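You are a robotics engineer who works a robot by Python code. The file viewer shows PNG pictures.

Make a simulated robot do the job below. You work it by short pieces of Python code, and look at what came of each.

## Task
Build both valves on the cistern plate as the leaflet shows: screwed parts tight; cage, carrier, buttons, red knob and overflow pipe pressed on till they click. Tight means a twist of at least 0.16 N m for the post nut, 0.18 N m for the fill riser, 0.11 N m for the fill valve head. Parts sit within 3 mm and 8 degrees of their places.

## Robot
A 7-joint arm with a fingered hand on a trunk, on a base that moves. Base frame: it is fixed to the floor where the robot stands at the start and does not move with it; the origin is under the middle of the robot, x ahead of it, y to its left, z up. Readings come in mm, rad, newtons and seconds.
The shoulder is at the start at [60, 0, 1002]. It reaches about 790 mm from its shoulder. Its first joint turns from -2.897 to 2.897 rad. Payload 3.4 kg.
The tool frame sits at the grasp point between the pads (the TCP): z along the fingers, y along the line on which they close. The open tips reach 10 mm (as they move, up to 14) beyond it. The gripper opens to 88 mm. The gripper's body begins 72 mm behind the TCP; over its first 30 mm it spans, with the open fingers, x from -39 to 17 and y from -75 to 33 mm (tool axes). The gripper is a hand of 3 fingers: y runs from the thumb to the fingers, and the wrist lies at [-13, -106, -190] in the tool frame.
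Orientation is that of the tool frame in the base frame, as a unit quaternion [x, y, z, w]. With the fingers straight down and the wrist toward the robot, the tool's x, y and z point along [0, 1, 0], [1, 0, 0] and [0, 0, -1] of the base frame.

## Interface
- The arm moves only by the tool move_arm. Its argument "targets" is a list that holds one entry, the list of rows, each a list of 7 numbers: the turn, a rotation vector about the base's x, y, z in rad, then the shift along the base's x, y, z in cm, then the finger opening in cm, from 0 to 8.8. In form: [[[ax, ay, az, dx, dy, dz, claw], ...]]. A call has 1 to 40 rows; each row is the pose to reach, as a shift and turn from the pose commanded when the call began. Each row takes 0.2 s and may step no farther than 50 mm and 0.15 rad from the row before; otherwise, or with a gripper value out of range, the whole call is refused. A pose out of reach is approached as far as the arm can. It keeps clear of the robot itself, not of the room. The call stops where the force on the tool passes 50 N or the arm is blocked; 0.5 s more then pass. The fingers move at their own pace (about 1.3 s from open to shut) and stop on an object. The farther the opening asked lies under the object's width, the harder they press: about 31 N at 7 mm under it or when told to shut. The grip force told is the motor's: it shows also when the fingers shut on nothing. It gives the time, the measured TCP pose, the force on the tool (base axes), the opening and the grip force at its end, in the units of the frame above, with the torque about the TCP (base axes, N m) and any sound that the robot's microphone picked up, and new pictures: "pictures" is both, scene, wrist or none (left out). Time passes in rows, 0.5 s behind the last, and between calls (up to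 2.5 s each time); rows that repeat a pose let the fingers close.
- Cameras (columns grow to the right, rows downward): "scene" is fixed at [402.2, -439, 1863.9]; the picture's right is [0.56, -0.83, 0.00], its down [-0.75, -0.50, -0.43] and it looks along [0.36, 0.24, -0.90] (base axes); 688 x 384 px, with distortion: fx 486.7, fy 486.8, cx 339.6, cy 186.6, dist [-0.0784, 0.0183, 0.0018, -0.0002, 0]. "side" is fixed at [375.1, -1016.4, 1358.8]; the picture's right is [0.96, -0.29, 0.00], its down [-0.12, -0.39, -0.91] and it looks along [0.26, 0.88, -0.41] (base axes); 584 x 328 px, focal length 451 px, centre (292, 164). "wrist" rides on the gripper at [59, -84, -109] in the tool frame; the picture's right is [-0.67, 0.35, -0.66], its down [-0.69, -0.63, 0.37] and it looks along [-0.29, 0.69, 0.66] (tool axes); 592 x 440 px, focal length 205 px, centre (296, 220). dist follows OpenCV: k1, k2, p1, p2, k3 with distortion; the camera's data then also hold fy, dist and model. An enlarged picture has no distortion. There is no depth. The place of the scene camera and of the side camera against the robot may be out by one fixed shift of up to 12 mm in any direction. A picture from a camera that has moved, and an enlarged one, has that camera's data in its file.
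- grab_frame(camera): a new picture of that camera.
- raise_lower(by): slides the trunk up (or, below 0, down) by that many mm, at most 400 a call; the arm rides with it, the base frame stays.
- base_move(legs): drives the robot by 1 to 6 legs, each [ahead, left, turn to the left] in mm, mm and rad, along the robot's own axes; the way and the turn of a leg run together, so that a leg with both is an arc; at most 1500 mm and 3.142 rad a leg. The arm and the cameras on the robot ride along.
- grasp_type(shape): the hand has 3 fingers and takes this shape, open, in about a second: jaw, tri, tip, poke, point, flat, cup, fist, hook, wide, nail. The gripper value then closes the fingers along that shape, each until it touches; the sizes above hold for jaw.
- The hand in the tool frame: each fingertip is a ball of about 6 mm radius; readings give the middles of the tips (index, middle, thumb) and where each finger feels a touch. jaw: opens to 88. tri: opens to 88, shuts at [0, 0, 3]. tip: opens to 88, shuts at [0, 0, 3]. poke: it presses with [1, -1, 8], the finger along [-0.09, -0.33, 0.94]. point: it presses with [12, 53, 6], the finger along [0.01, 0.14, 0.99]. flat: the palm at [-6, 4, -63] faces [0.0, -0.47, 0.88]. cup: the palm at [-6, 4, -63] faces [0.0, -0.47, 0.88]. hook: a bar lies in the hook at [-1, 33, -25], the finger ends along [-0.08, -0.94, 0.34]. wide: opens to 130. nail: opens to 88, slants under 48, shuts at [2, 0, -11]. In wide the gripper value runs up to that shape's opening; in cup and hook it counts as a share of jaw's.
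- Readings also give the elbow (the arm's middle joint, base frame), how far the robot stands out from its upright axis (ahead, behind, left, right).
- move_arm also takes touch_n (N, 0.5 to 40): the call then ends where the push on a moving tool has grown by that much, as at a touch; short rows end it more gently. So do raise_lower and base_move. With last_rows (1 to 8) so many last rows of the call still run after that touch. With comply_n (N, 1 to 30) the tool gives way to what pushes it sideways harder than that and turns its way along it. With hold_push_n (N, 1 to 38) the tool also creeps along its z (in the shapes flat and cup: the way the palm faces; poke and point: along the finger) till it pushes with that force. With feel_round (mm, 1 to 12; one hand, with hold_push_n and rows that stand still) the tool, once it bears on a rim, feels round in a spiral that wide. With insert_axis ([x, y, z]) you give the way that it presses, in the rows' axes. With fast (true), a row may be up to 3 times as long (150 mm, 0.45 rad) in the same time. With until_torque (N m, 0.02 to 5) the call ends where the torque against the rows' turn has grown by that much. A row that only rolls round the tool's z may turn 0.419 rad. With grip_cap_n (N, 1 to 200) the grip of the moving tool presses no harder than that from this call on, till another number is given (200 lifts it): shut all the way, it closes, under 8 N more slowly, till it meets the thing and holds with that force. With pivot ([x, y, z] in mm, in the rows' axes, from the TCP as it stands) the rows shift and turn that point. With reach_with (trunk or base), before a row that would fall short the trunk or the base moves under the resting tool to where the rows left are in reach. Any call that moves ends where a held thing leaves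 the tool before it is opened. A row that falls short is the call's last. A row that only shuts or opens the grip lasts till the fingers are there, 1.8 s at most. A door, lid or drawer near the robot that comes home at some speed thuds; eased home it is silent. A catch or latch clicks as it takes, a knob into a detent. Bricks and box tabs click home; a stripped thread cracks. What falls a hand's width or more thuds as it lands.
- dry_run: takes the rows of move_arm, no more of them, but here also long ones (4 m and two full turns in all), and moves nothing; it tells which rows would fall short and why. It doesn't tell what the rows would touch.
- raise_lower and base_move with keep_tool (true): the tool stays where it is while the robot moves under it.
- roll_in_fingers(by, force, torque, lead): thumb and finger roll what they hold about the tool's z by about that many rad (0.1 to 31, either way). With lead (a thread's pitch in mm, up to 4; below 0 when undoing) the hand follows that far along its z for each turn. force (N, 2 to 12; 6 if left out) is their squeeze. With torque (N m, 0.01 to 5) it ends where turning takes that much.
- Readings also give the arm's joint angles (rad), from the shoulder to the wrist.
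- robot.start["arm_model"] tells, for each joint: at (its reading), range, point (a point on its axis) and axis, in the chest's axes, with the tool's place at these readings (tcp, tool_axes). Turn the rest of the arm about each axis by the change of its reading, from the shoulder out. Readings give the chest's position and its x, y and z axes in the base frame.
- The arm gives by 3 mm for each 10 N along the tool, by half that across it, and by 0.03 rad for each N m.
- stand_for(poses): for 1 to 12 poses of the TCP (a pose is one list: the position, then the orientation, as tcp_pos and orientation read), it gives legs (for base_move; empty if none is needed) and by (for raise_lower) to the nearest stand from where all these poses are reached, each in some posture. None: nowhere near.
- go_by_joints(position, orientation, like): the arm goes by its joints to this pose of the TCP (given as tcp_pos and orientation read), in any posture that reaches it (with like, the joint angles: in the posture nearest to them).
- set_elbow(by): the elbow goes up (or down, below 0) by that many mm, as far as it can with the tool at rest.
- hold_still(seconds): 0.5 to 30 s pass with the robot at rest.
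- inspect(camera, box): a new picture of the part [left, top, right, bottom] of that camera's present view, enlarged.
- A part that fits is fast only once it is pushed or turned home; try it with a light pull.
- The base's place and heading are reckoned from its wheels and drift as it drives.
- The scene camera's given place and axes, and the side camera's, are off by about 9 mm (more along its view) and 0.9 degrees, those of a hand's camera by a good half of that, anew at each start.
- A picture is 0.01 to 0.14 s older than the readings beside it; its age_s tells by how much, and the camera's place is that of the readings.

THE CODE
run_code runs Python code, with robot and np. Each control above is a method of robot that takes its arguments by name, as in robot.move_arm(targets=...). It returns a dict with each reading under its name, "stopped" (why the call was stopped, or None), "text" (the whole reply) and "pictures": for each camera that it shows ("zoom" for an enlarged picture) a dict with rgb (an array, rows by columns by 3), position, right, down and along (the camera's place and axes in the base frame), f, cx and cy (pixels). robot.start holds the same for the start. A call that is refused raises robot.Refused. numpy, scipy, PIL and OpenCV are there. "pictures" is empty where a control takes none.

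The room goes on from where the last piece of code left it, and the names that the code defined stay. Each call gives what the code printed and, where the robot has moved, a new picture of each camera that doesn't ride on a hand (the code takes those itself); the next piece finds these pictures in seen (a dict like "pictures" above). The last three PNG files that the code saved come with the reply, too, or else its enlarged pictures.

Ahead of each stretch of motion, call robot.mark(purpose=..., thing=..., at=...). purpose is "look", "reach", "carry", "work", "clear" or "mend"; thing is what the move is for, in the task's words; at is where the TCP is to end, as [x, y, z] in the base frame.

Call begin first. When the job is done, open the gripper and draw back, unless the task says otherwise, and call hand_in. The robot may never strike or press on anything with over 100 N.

Request:
begin()

```text
The code runs in /workdir/runs/start0.
clock: 0.0
tcp_pos: [299.2, -278.0, 1208.9]
orientation: [0.707, 0.707, 0.0, 0.0]
ft_force: [0.5, -0.4, -0.7]
wrist_torque: [-0.01, -0.01, 0.01]
width: 87.7
grasp_force: 0.0
shape: jaw
fingertips: [[4.9, 48.7, 1.8], [-9.5, 50.2, 3.3], [0.8, -49.8, 0.6]]
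joint angles: [0.951, 0.024, -0.194, 1.203, 0.585, 1.606, -1.03]
elbow: [81.0, -34.9, 1260.4]
trunk travel left (down, up): [-475.0, 115.0]
robot x, y, heading: [-0.6, -2.0, -0.005]
stands out: [363.0, 245.0, 239.0, 340.0]
chest position: [-1.3, -0.5, 1001.1]
chest axes: [[1.0, 0.0, 0.0007], [0.0, 1.0, -0.0001], [-0.0007, 0.0001, 1.0]]
at 0 s; pictures: scene, side
```

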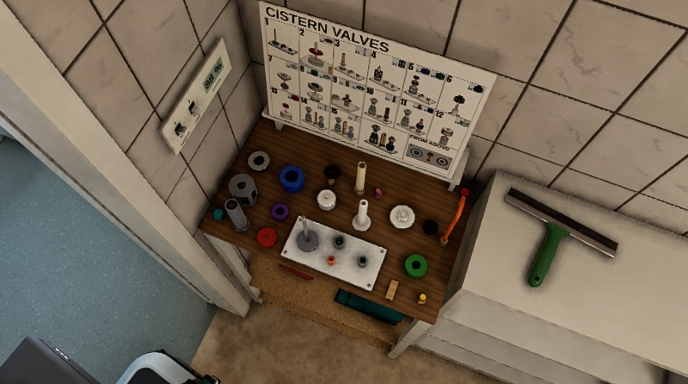

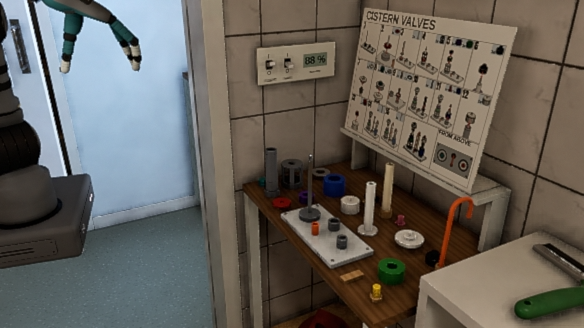

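```python
import numpy as np
from PIL import Image
print(robot.start.keys())
for k,v in robot.start.items():
    if k not in('pictures',): print(k, v)
for c,p in robot.start['pictures'].items():
    print(c,{k:v for k,v in p.items() if k!='rgb'})
r=robot.inspect(camera='scene',box=[250,0,510,190])
print(r['text']); print(r['pictures']['zoom']['rgb'].shape)
r=robot.inspect(camera='side',box=[335,0,525,200])
print(r['text']); print(r['pictures']['zoom']['rgb'].shape)
```

```text
dict_keys(['stopped', 'text', 'clock', 'tcp_pos', 'orientation', 'ft_force', 'wrist_torque', 'width', 'grasp_force', 'shape', 'fingertips', 'joint angles', 'elbow', 'trunk travel left (down, up)', 'robot x, y, heading', 'stands out', 'chest position', 'chest axes', 'pictures', 'arm_model'])
stopped None
text clock: 0.0
tcp_pos: [299.2, -278.0, 1208.9]
orientation: [0.707, 0.707, 0.0, 0.0]
ft_force: [0.5, -0.4, -0.7]
wrist_torque: [-0.01, -0.01, 0.01]
width: 87.7
grasp_force: 0.0
shape: jaw
fingertips: [[4.9, 48.7, 1.8], [-9.5, 50.2, 3.3], [0.8, -49.8, 0.6]]
joint angles: [0.951, 0.024, -0.194, 1.203, 0.585, 1.606, -1.03]
elbow: [81.0, -34.9, 1260.4]
trunk travel left (down, up): [-475.0, 115.0]
robot x, y, heading: [-0.6, -2.0, -0.005]
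stands out: [363.0, 245.0, 239.0, 340.0]
chest position: [-1.3, -0.5, 1001.1]
chest axes: [[1.0, 0.0, 0.0007], [0.0, 1.0, -0.0001], [-0.0007, 0.0001, 1.0]]
clock 0.0
tcp_pos [299.2, -278.0, 1208.9]
orientation [0.707, 0.707, 0.0, 0.0]
ft_force [0.5, -0.4, -0.7]
wrist_torque [-0.01, -0.01, 0.01]
width 87.7
grasp_force 0.0
shape jaw
fingertips [[4.9, 48.7, 1.8], [-9.5, 50.2, 3.3], [0.8, -49.8, 0.6]]
joint angles [0.951, 0.024, -0.194, 1.203, 0.585, 1.606, -1.03]
elbow [81.0, -34.9, 1260.4]
trunk travel left (down, up) [-475.0, 115.0]
robot x, y, heading [-0.6, -2.0, -0.005]
stands out [363.0, 245.0, 239.0, 340.0]
chest position [-1.3, -0.5, 1001.1]
chest axes [[1.0, 0.0, 0.0007], [0.0, 1.0, -0.0001], [-0.0007, 0.0001, 1.0]]
arm_model {'at': [0.95138, 0.02409, -0.19338, 1.20236, 0.58486, 1.6057, -1.02922], 'range': [[-2.86234, 2.86234], [-1.46608, 2.05949], [-2.56563, 2.56563], [0.03491, 2.56563], [-2.86234, 2.86234], [-2.00713, 2.00713], [-3.00197, 3.00197]], 'point': [[60.6, -0.1, -153.2], [60.7, -0.1, 0.3], [61.8, -1.7, 78.4], [78.6, -36.4, 259.8], [112.8, -111.0, 325.6], [195.3, -291.9, 396.9], [237.4, -291.9, 341.0]], 'axis': [[-0.0007, 0.0001, -1.0], [0.8142, 0.5805, -0.0005], [0.0146, -0.0197, 0.9997], [0.9106, 0.4132, -0.0052], [0.3906, -0.8564, 0.3376], [0.6847, 0.5154, 0.5153], [0.6013, 0.0001, -0.799]], 'slides': [False, False, False, False, False, False, False], 'tcp': [301.1, -279.2, 207.0], 'tool_axes': [[0.0001, 1.0, 0.0001], [1.0, -0.0001, -0.0007], [-0.0007, 0.0001, -1.0]]}
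scene {'position': array([ 402.2, -439. , 1863.9]), 'right': array([ 0.5551, -0.8318,  0.    ]), 'down': array([-0.752 , -0.5019, -0.4273]), 'along': array([ 0.3554,  0.2372, -0.9041]), 'f': 486.7, 'cx': 339.6, 'cy': 186.6, 'fy': 486.8, 'dist': array([-0.0784,  0.0183,  0.0018, -0.0002,  0.    ]), 'model': 'radial', 'age_s': 0.054}
wrist {'position': array([ 216. , -220.1, 1318.9]), 'right': array([ 0.3475, -0.6697,  0.6563]), 'down': array([-0.6284, -0.6857, -0.3672]), 'along': array([ 0.696 , -0.2848, -0.6592]), 'f': 204.8, 'cx': 296.0, 'cy': 220.0, 'age_s': 0.021}
side {'position': array([  375.1, -1016.4,  1358.8]), 'right': array([ 0.9581, -0.2865,  0.    ]), 'down': array([-0.1163, -0.389 , -0.9139]), 'along': array([ 0.2618,  0.8756, -0.406 ]), 'f': 450.6, 'cx': 292.0, 'cy': 164.0, 'age_s': 0.11}
1.97 times; it has an f, cx and cy of its own
(382, 688, 3)
1.64 times; it has an f, cx and cy of its own
(328, 584, 3)
at 0 s; pictures: 002_zoom.png, 003_zoom.png
```

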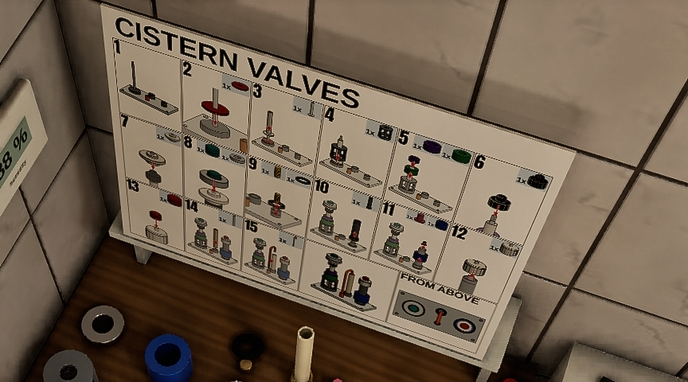

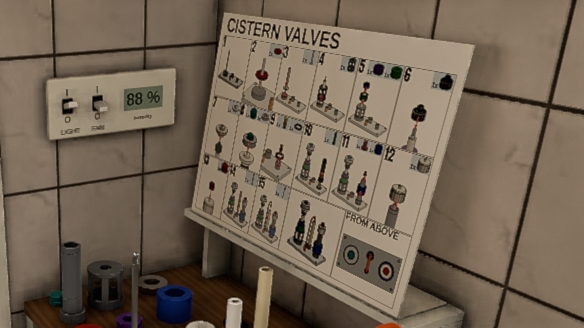

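```python
import cv2, os
def zoom(cam,box):
    return robot.inspect(camera=cam,box=[int(b) for b in box])['pictures']['zoom']
def info(p): return {k:v for k,v in p.items() if k!='rgb'}
z=zoom('scene',[260,10,374,74]); print(info(z))
def save(a,name,scale=1):
    im=Image.fromarray(a)
    if scale!=1: im=im.resize((int(im.width*scale),int(im.height*scale)),Image.LANCZOS)
    im.save(name)
save(z['rgb'],'a.png',2)
z=zoom('scene',[330,34,444,98]); save(z['rgb'],'b.png',2)
z=zoom('scene',[390,56,504,120]); save(z['rgb'],'c.png',2)
```

```text
{'position': array([ 402.2, -439. , 1863.9]), 'right': array([ 0.5551, -0.8318,  0.    ]), 'down': array([-0.752 , -0.5019, -0.4273]), 'along': array([ 0.3554,  0.2372, -0.9041]), 'f': 2823.3, 'cx': 476.9, 'cy': 1038.8, 'age_s': 0.054}
at 0 s; pictures: a.png, b.png, c.png
```

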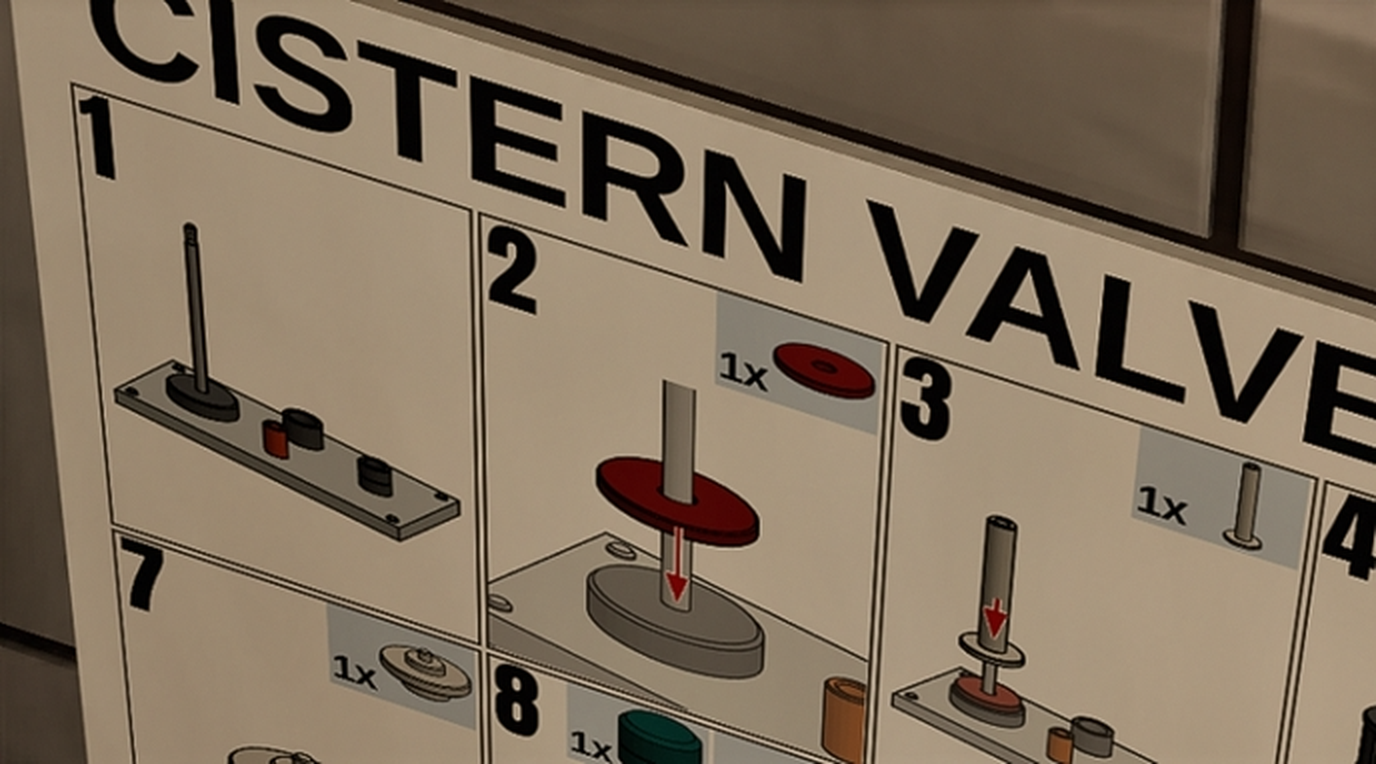

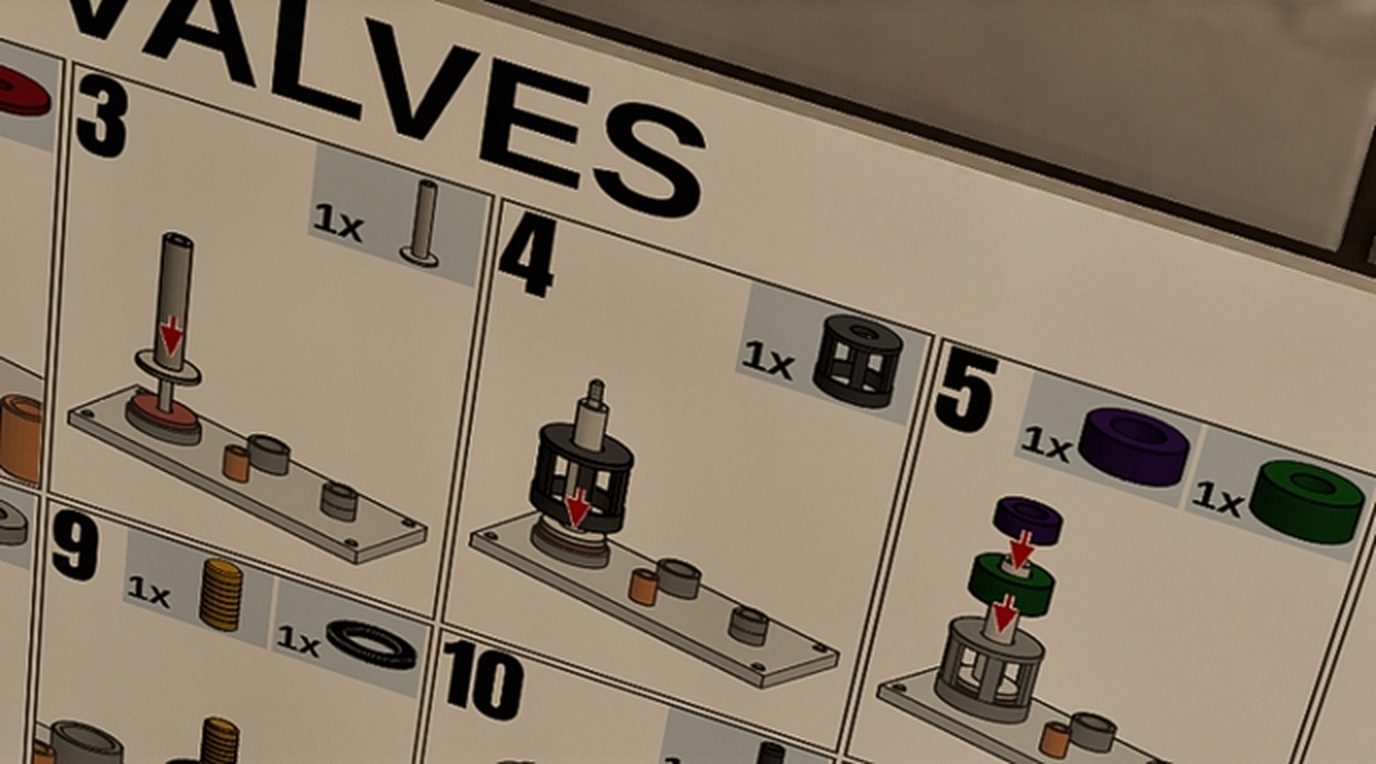

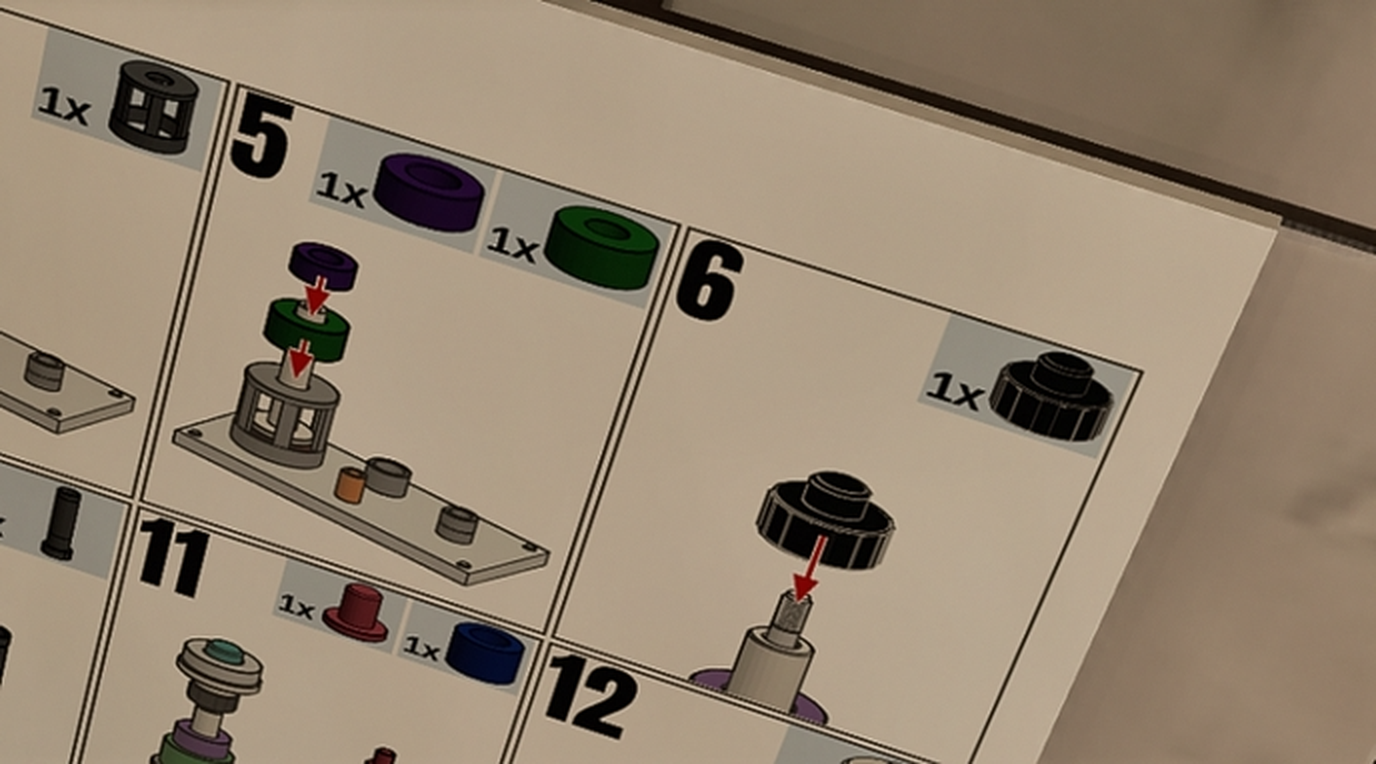

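```python
def ray(p,u,v):
    u=np.asarray(u,float); v=np.asarray(v,float)
    if 'dist' in p and p.get('dist') is not None and np.any(p['dist']):
        K=np.array([[p['f'],0,p['cx']],[0,p.get('fy',p['f']),p['cy']],[0,0,1]])
        q=cv2.undistortPoints(np.array([[[float(u),float(v)]]]),K,np.array(p['dist']))[0,0]
        x,y=q
    else:
        x=(u-p['cx'])/p['f']; y=(v-p['cy'])/p['f']
    d=x*p['right']+y*p['down']+p['along']
    return d/np.linalg.norm(d)
def proj(p,X):
    X=np.asarray(X,float)
    d=X-p['position']
    x=d@p['right']/(d@p['along']); y=d@p['down']/(d@p['along'])
    if 'dist' in p and p.get('dist') is not None and np.any(p['dist']):
        k1,k2,p1,p2,k3=p['dist']; r2=x*x+y*y; c=1+k1*r2+k2*r2*r2+k3*r2**3
        x,y=x*c+2*p1*x*y+p2*(r2+2*x*x), y*c+p1*(r2+2*y*y)+2*p2*x*y
    return np.stack([p['cx']+p['f']*x,p['cy']+p.get('fy',p['f'])*y],-1)
def mosaic(cam,box,bw,bh,F):
    # virtual pinhole picture w/ focal F
    base=robot.start['pictures'][cam]
    tiles=[]
    xs=np.arange(box[0],box[2],bw-10); ys=np.arange(box[1],box[3],bh-10)
    H,W=base['rgb'].shape[:2]
    for y in ys:
        for x in xs:
            x=min(x,W-bw); yy=min(y,H-bh)
            tiles.append(zoom(cam,[x,yy,x+bw,yy+bh]))
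    l=min(-t['cx']/t['f'] for t in tiles); t0=min(-t['cy']/t['f'] for t in tiles)
    r_=max((t['rgb'].shape[1]-t['cx'])/t['f'] for t in tiles); b=max((t['rgb'].shape[0]-t['cy'])/t['f'] for t in tiles)
    cx=-l*F; cy=-t0*F; w=int((r_-l)*F); h=int((b-t0)*F)
    acc=np.zeros((h,w,3),np.float32); wt=np.zeros((h,w),np.float32)
    for t in tiles:
        s=F/t['f']; M=np.array([[s,0,cx-s*t['cx']],[0,s,cy-s*t['cy']]])
        hh,ww=t['rgb'].shape[:2]
        m=np.minimum.outer(np.minimum(np.arange(hh),np.arange(hh)[::-1]),np.minimum(np.arange(ww),np.arange(ww)[::-1])).astype(np.float32)
        m=np.clip(m-2,0,40)**2
        mm=cv2.warpAffine(m,M,(w,h)); 
        acc+=cv2.warpAffine(t['rgb'].astype(np.float32),M,(w,h),flags=cv2.INTER_CUBIC)*mm[...,None]; wt+=mm
    out=np.clip(acc/np.maximum(wt,1e-6)[...,None],0,255).astype(np.uint8)
    d={k:tiles[0][k] for k in('position','right','down','along')}; d.update(f=F,cx=cx,cy=cy,rgb=out)
    return d
L=mosaic('scene',[250,0,500,180],114,64,2900)
print(L['rgb'].shape)
save(L['rgb'],'a.png',0.8)
```

```text
(1386, 1991, 3)
at 0 s; pictures: a.png
```

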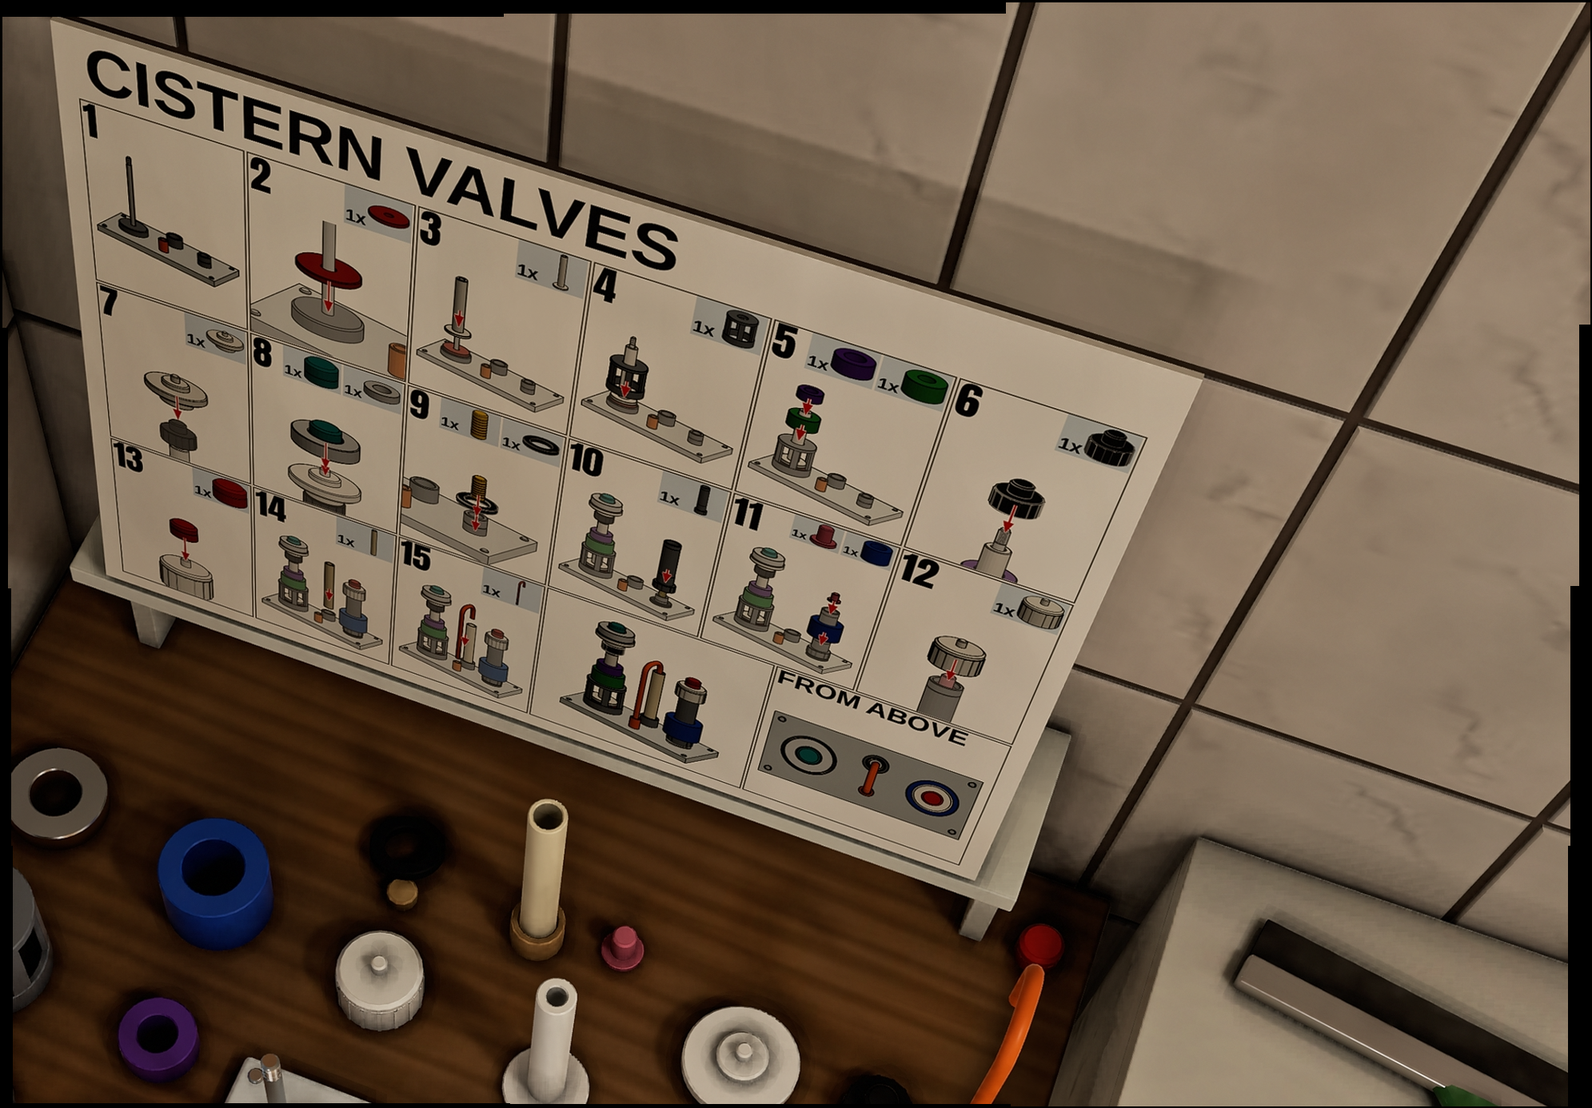

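```python
src=np.float32([[50,18],[1203,376],[975,882],[104,574]])/0.8
Wd,Hd=2400,1560
Hm=cv2.getPerspectiveTransform(src,np.float32([[0,0],[Wd,0],[Wd,Hd],[0,Hd]]))
R=cv2.warpPerspective(L['rgb'],Hm,(Wd,Hd),flags=cv2.INTER_CUBIC)
R=np.clip(R*1.4,0,255).astype(np.uint8)
save(R[560:1120,:1220],'a.png',1.2);save(R[560:1120,1180:],'b.png',1.2);save(R[1030:,:],'c.png',0.8)
```

```text
at 0 s; pictures: a.png, b.png, c.png
```

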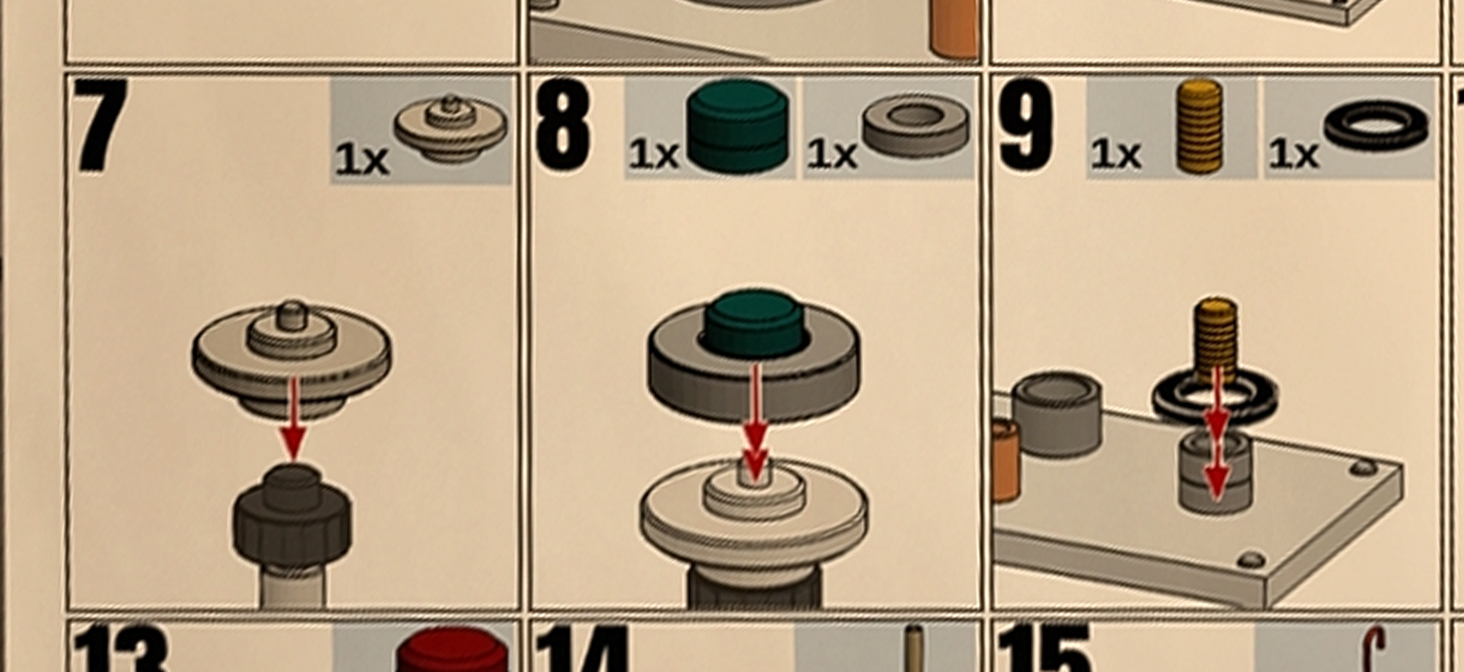

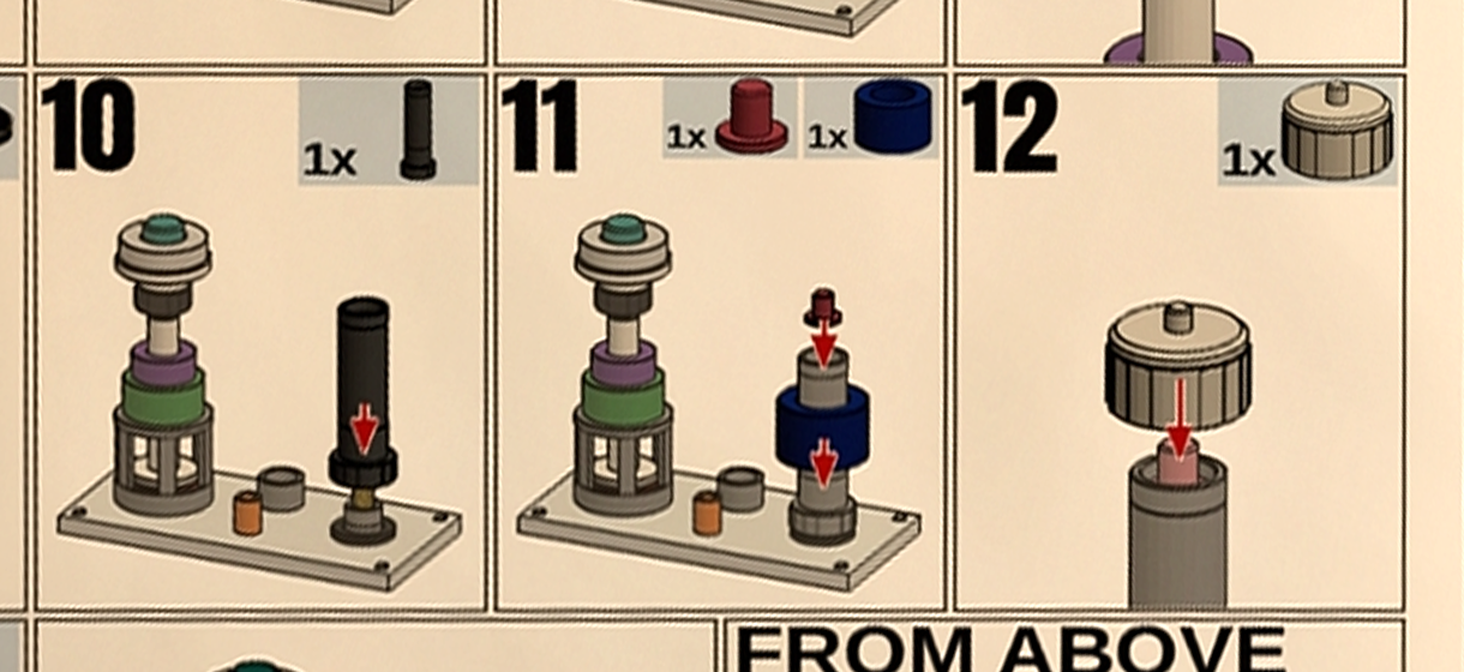

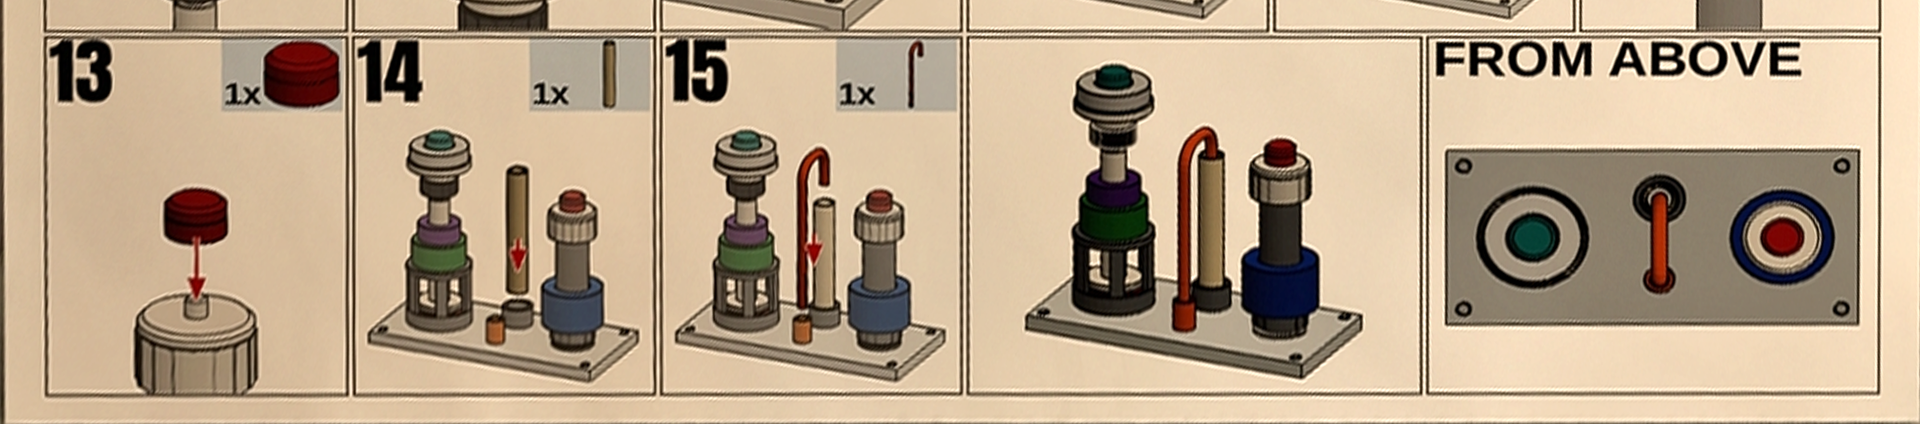

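```python
S0=mosaic('scene',[195,130,480,320],114,64,2900)
D0=mosaic('side',[235,130,490,320],97,54,2700)
print(S0['rgb'].shape,D0['rgb'].shape)
def gam(a,g=0.7): return (255*(a/255.)**g).astype(np.uint8)
save(gam(S0['rgb']),'a.png',0.9);save(gam(D0['rgb']),'b.png',0.9)
```

```text
(1368, 1966, 3) (1187, 1623, 3)
at 0 s; pictures: a.png, b.png
```

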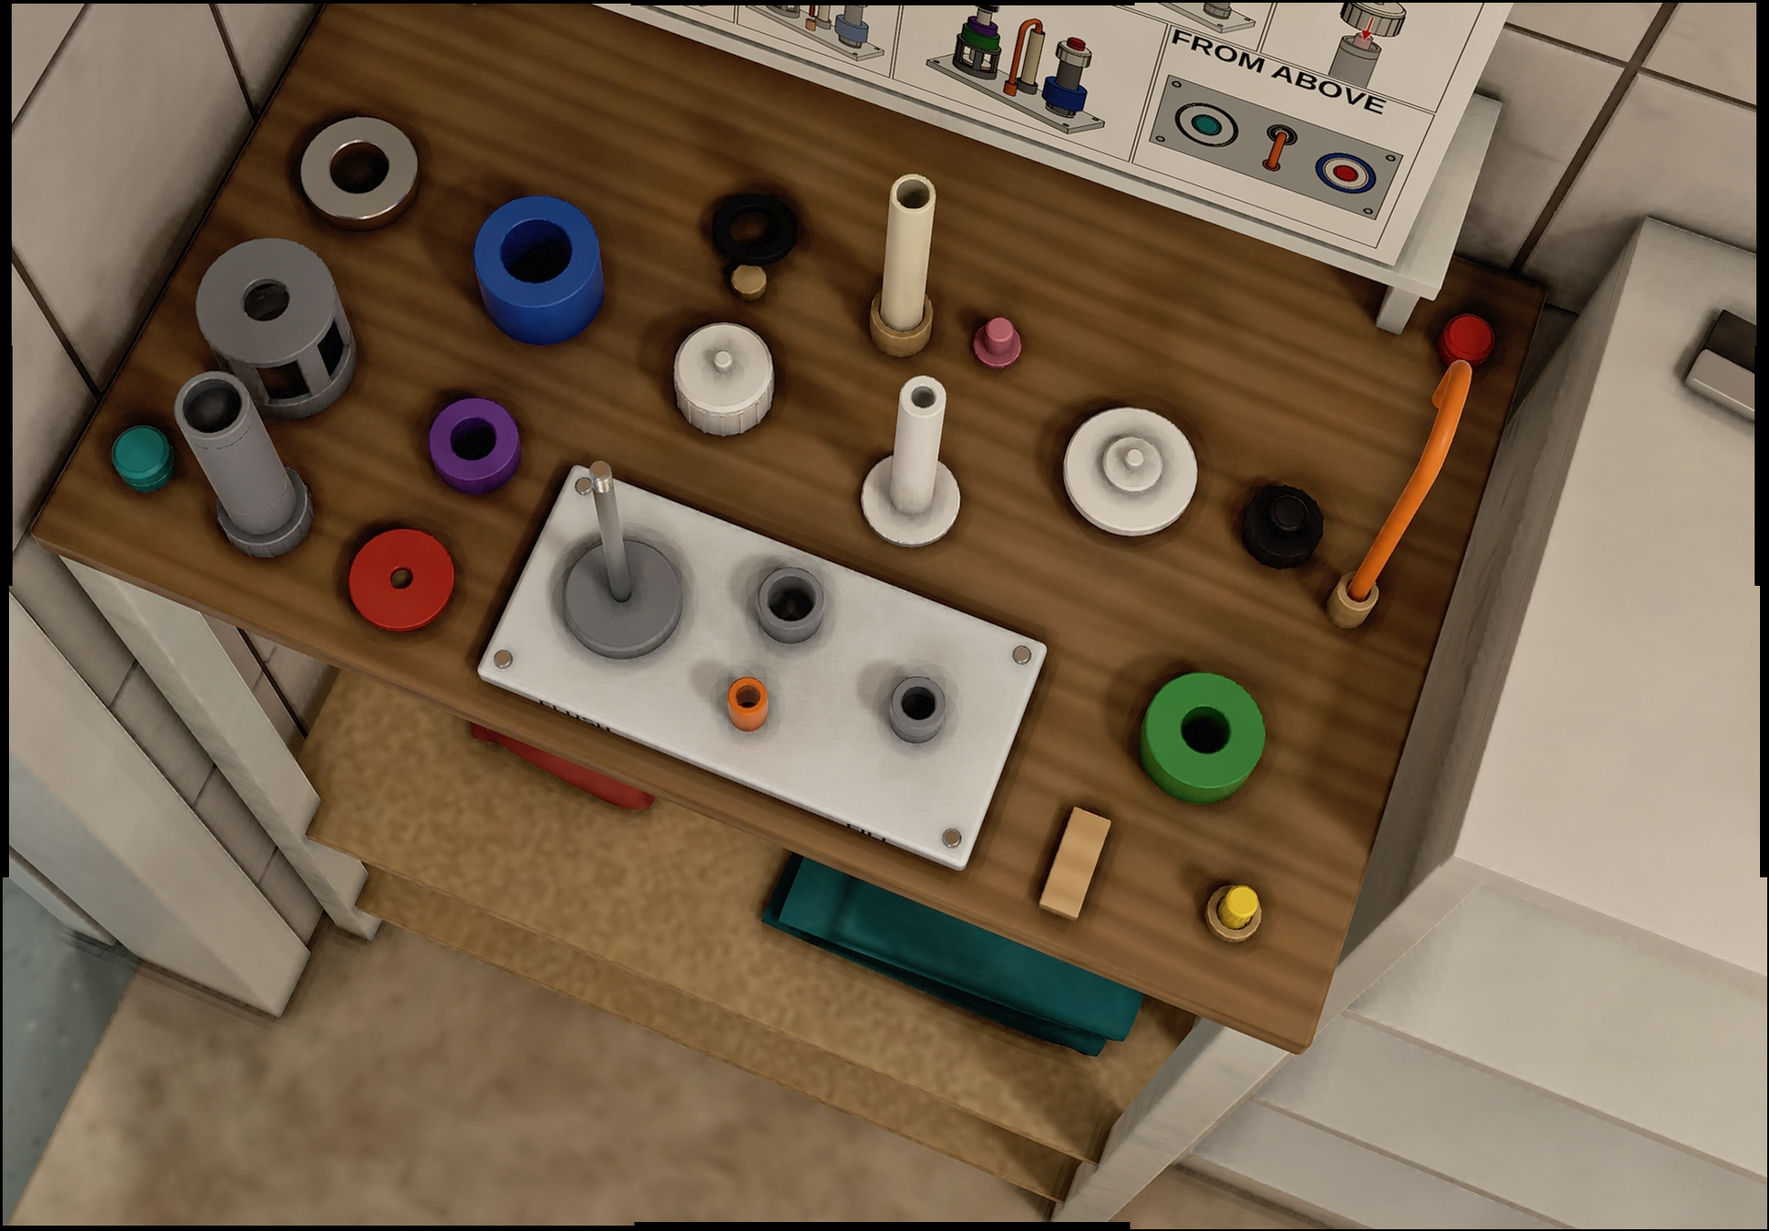

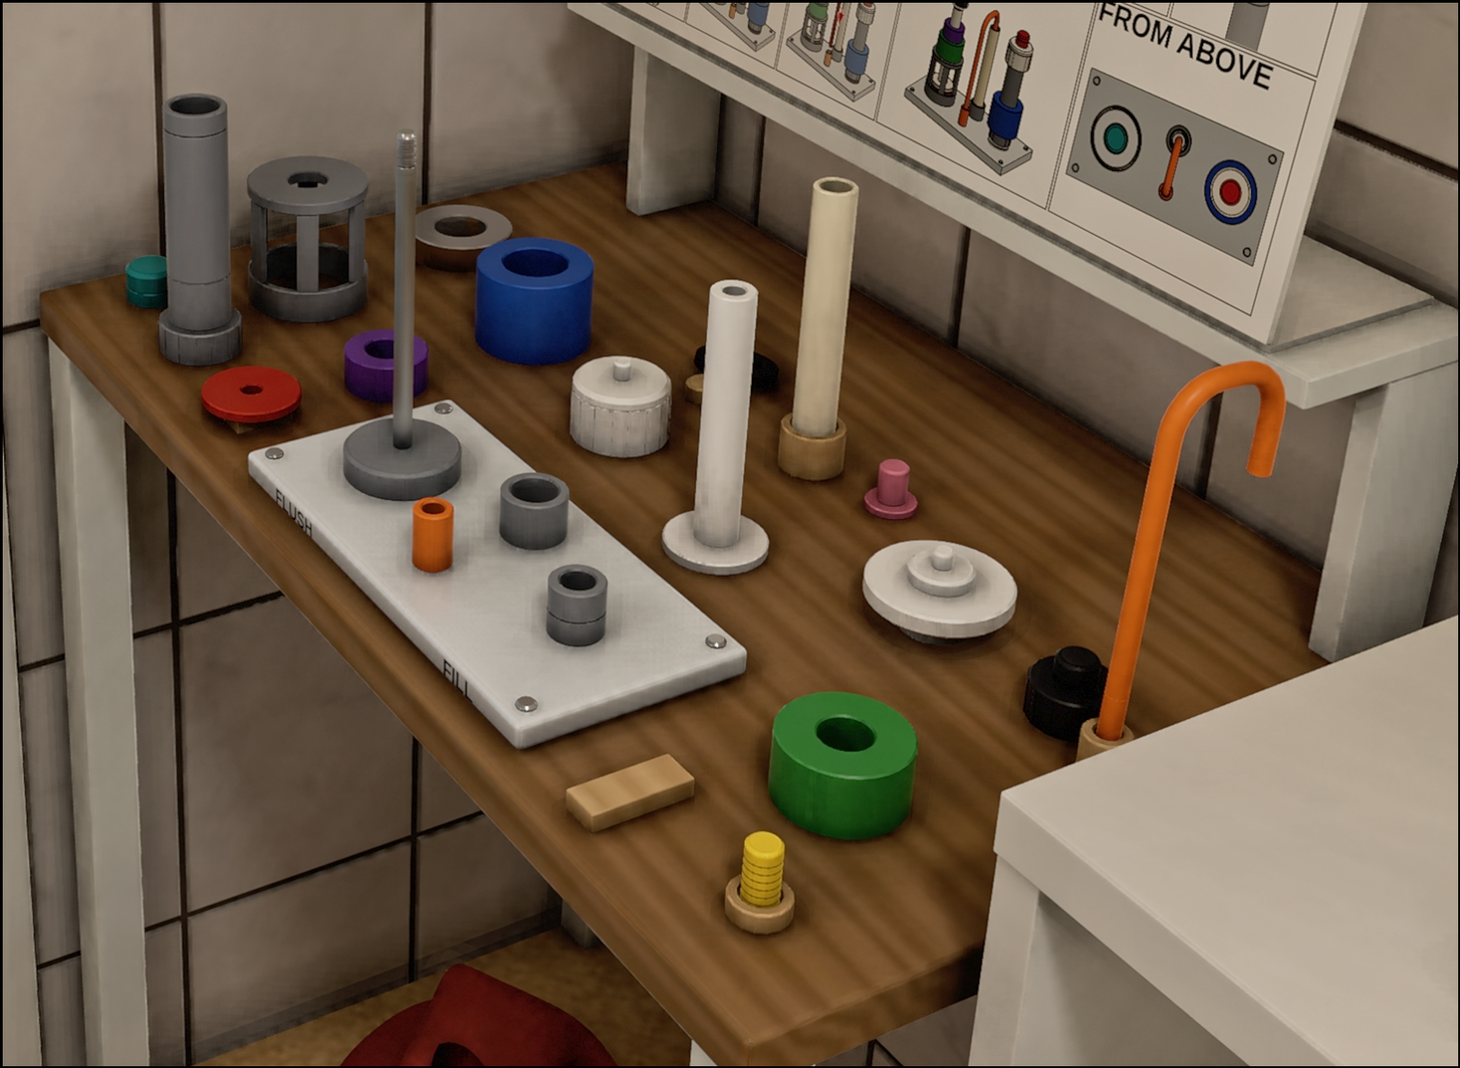

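```python
def crop(p,box,s=3,g=0.55):
    a=p['rgb'][box[1]:box[3],box[0]:box[2]]
    return cv2.resize(gam(a,g),None,fx=s,fy=s,interpolation=cv2.INTER_CUBIC)
a=crop(S0,[740,180,960,400],3,0.45); b=crop(D0,[700,310,920,530],3,0.45)
save(np.hstack([a,b]),'a.png')
a=crop(S0,[330,530,550,750],3); b=crop(D0,[170,330,390,550],3)
save(np.hstack([a,b]),'b.png')
w=robot.grab_frame(camera='wrist')['pictures']['wrist']; save(w['rgb'],'c.png',2)
```

```text
at 0 s; pictures: a.png, b.png, c.png
```

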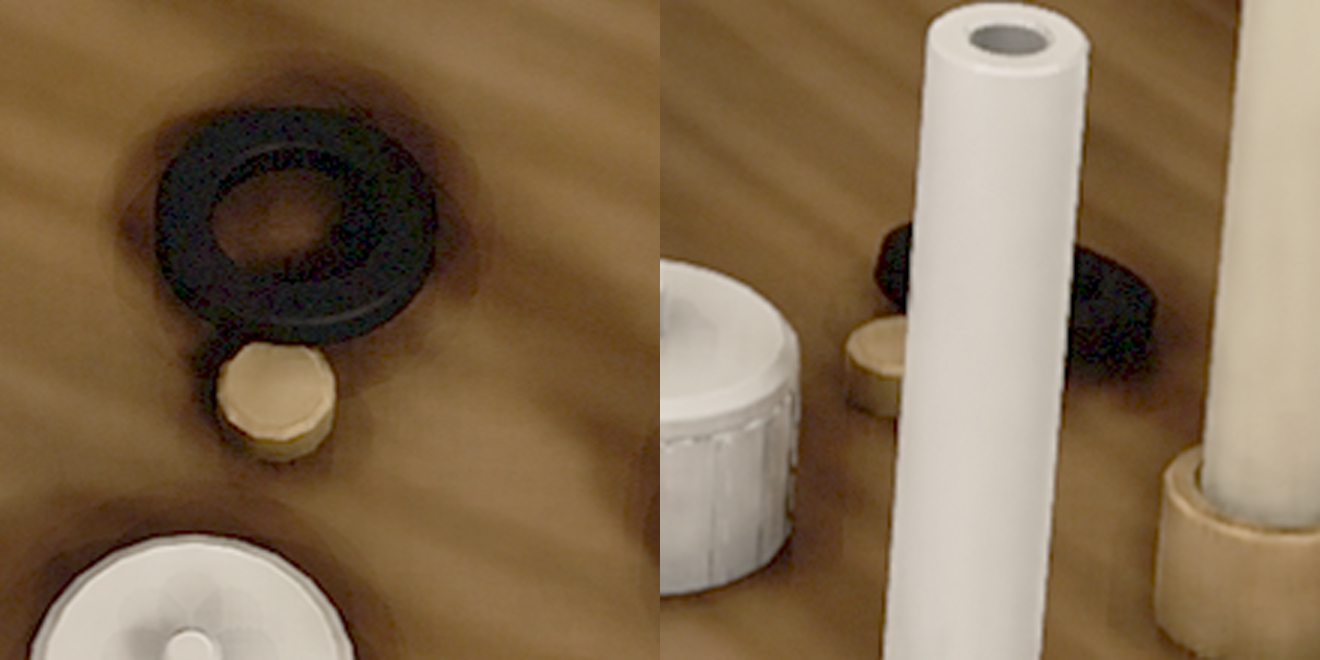

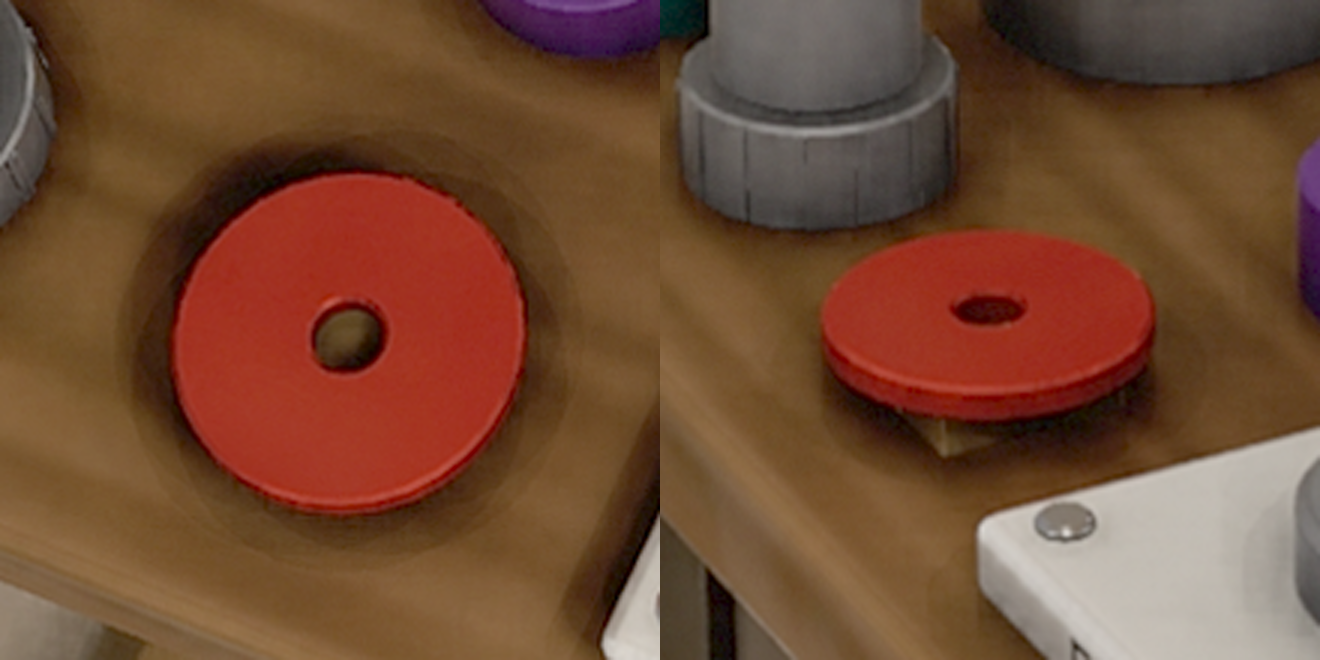

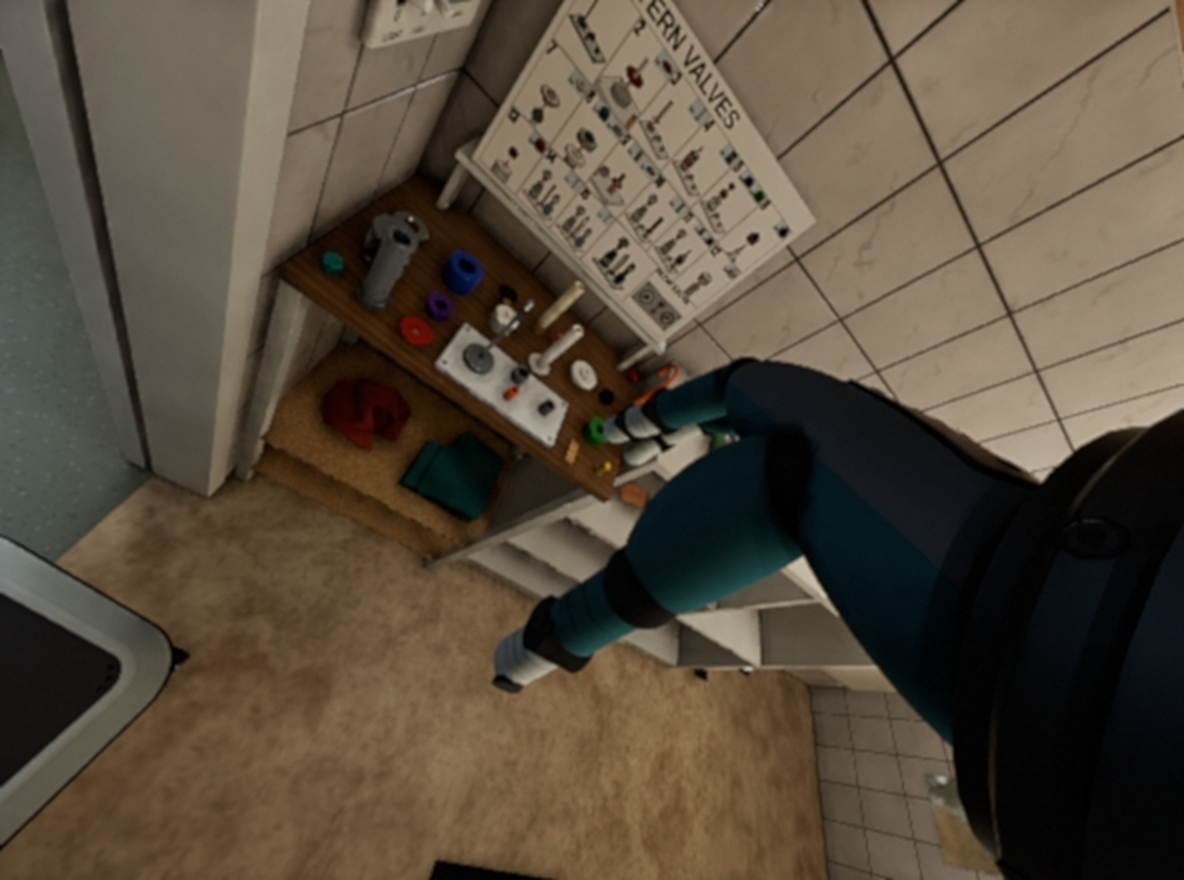

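```python
def tri(obs):
    A=np.zeros((3,3));b=np.zeros(3)
    for p,uv in obs:
        d=ray(p,*uv); M=np.eye(3)-np.outer(d,d); A+=M; b+=M@p['position']
    X=np.linalg.solve(A,b)
    e=[np.linalg.norm(np.cross(X-p['position'],ray(p,*uv))) for p,uv in obs]
    return X,e
pts={'scrBL':((584,486),(444,408)),'scrFL':((503,658),(274,454)),'scrBR':((1021,655),(716,641)),'scrFR':((952,837),(526,704)),
'post':((600,469),(407,133)),'tube':((923,397),(734,291)),'over':((913,191),(836,186)),'riser':((212,403),(196,104)),'cage':((267,299),(308,179)),
'chrome':((359,166),(461,227)),'blue':((536,250),(535,262)),'purple':((473,438),(386,349)),'seal':((401,577),(251,390)),'teal':((141,452),(149,266)),
'head':((722,358),(622,362)),'pink':((1000,328),(895,466)),'carrier':((1135,457),(943,550)),'nut':((1289,511),(1077,657)),'green':((1206,730),(845,733)),
'yellow':((1241,900),(764,843)),'sockO':((790,597),(534,490)),'sockR':((747,694),(433,507)),'stub':((919,700),(577,579)),'tabFL':((32,535),(40,295)),'tabFR':((1308,1045),(752,1045)),'peg':((749,278),(702,383)),'seat':((621,595),(402,443))}
P0={}
for k,(a,b) in pts.items():
    X,e=tri([(S0,np.array(a)/0.9),(D0,np.array(b)/0.9)]); P0[k]=X
    print(k,X.round(1),np.round(e,1))
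```

```text
scrBL [ 692.5 -143.7  839.4] [5.5 5.5]
scrFL [ 612.  -159.7  839.1] [4.4 4.4]
scrBR [ 731.7 -335.5  837.2] [5. 5.]
scrFR [ 651.2 -351.7  837.4] [3.9 3.9]
post [ 658.2 -188.6  991.4] [4.9 4.9]
tube [ 766.5 -260.7  941.2] [5.5 5.5]
over [ 833.2 -213.1  956.3] [5.9 5.9]
riser [610.2 -38.2 950.9] [5.3 5.3]
cage [673.1  -1.  890.5] [5.7 5.7]
chrome [761.9  28.6 840. ] [6.5 6.5]
blue [761.8 -71.7 866.8] [5.9 5.9]
purple [682.6 -93.5 844.5] [5.4 5.4]
seal [ 616.9 -104.   839.5] [4.8 4.8]
teal [599.4  18.7 845.8] [5.2 5.2]
head [ 765.7 -165.   861.5] [5.6 5.6]
pink [ 850.3 -252.4  844.6] [6. 6.]
carrier [ 825.  -332.5  857.7] [5.5 5.5]
nut [ 842.9 -397.1  848.9] [5.2 5.2]
green [ 741.7 -414.7  850.2] [4.7 4.7]
yellow [ 689.5 -459.6  850.8] [4.1 4.1]
sockO [ 693.9 -246.5  857.3] [4.8 4.8]
sockR [ 648.8 -255.7  863. ] [4.3 4.3]
stub [ 685.3 -313.4  859.5] [4. 4.]
tabFL [548.9  41.3 826.6] [5.8 5.8]
tabFR [ 663.3 -509.8  819.8] [4. 4.]
peg [ 814.4 -145.4  833.3] [5.8 5.8]
seat [ 658.4 -187.6  851.9] [5.2 5.2]
at 0 s; pictures: none, as the robot has not moved
```

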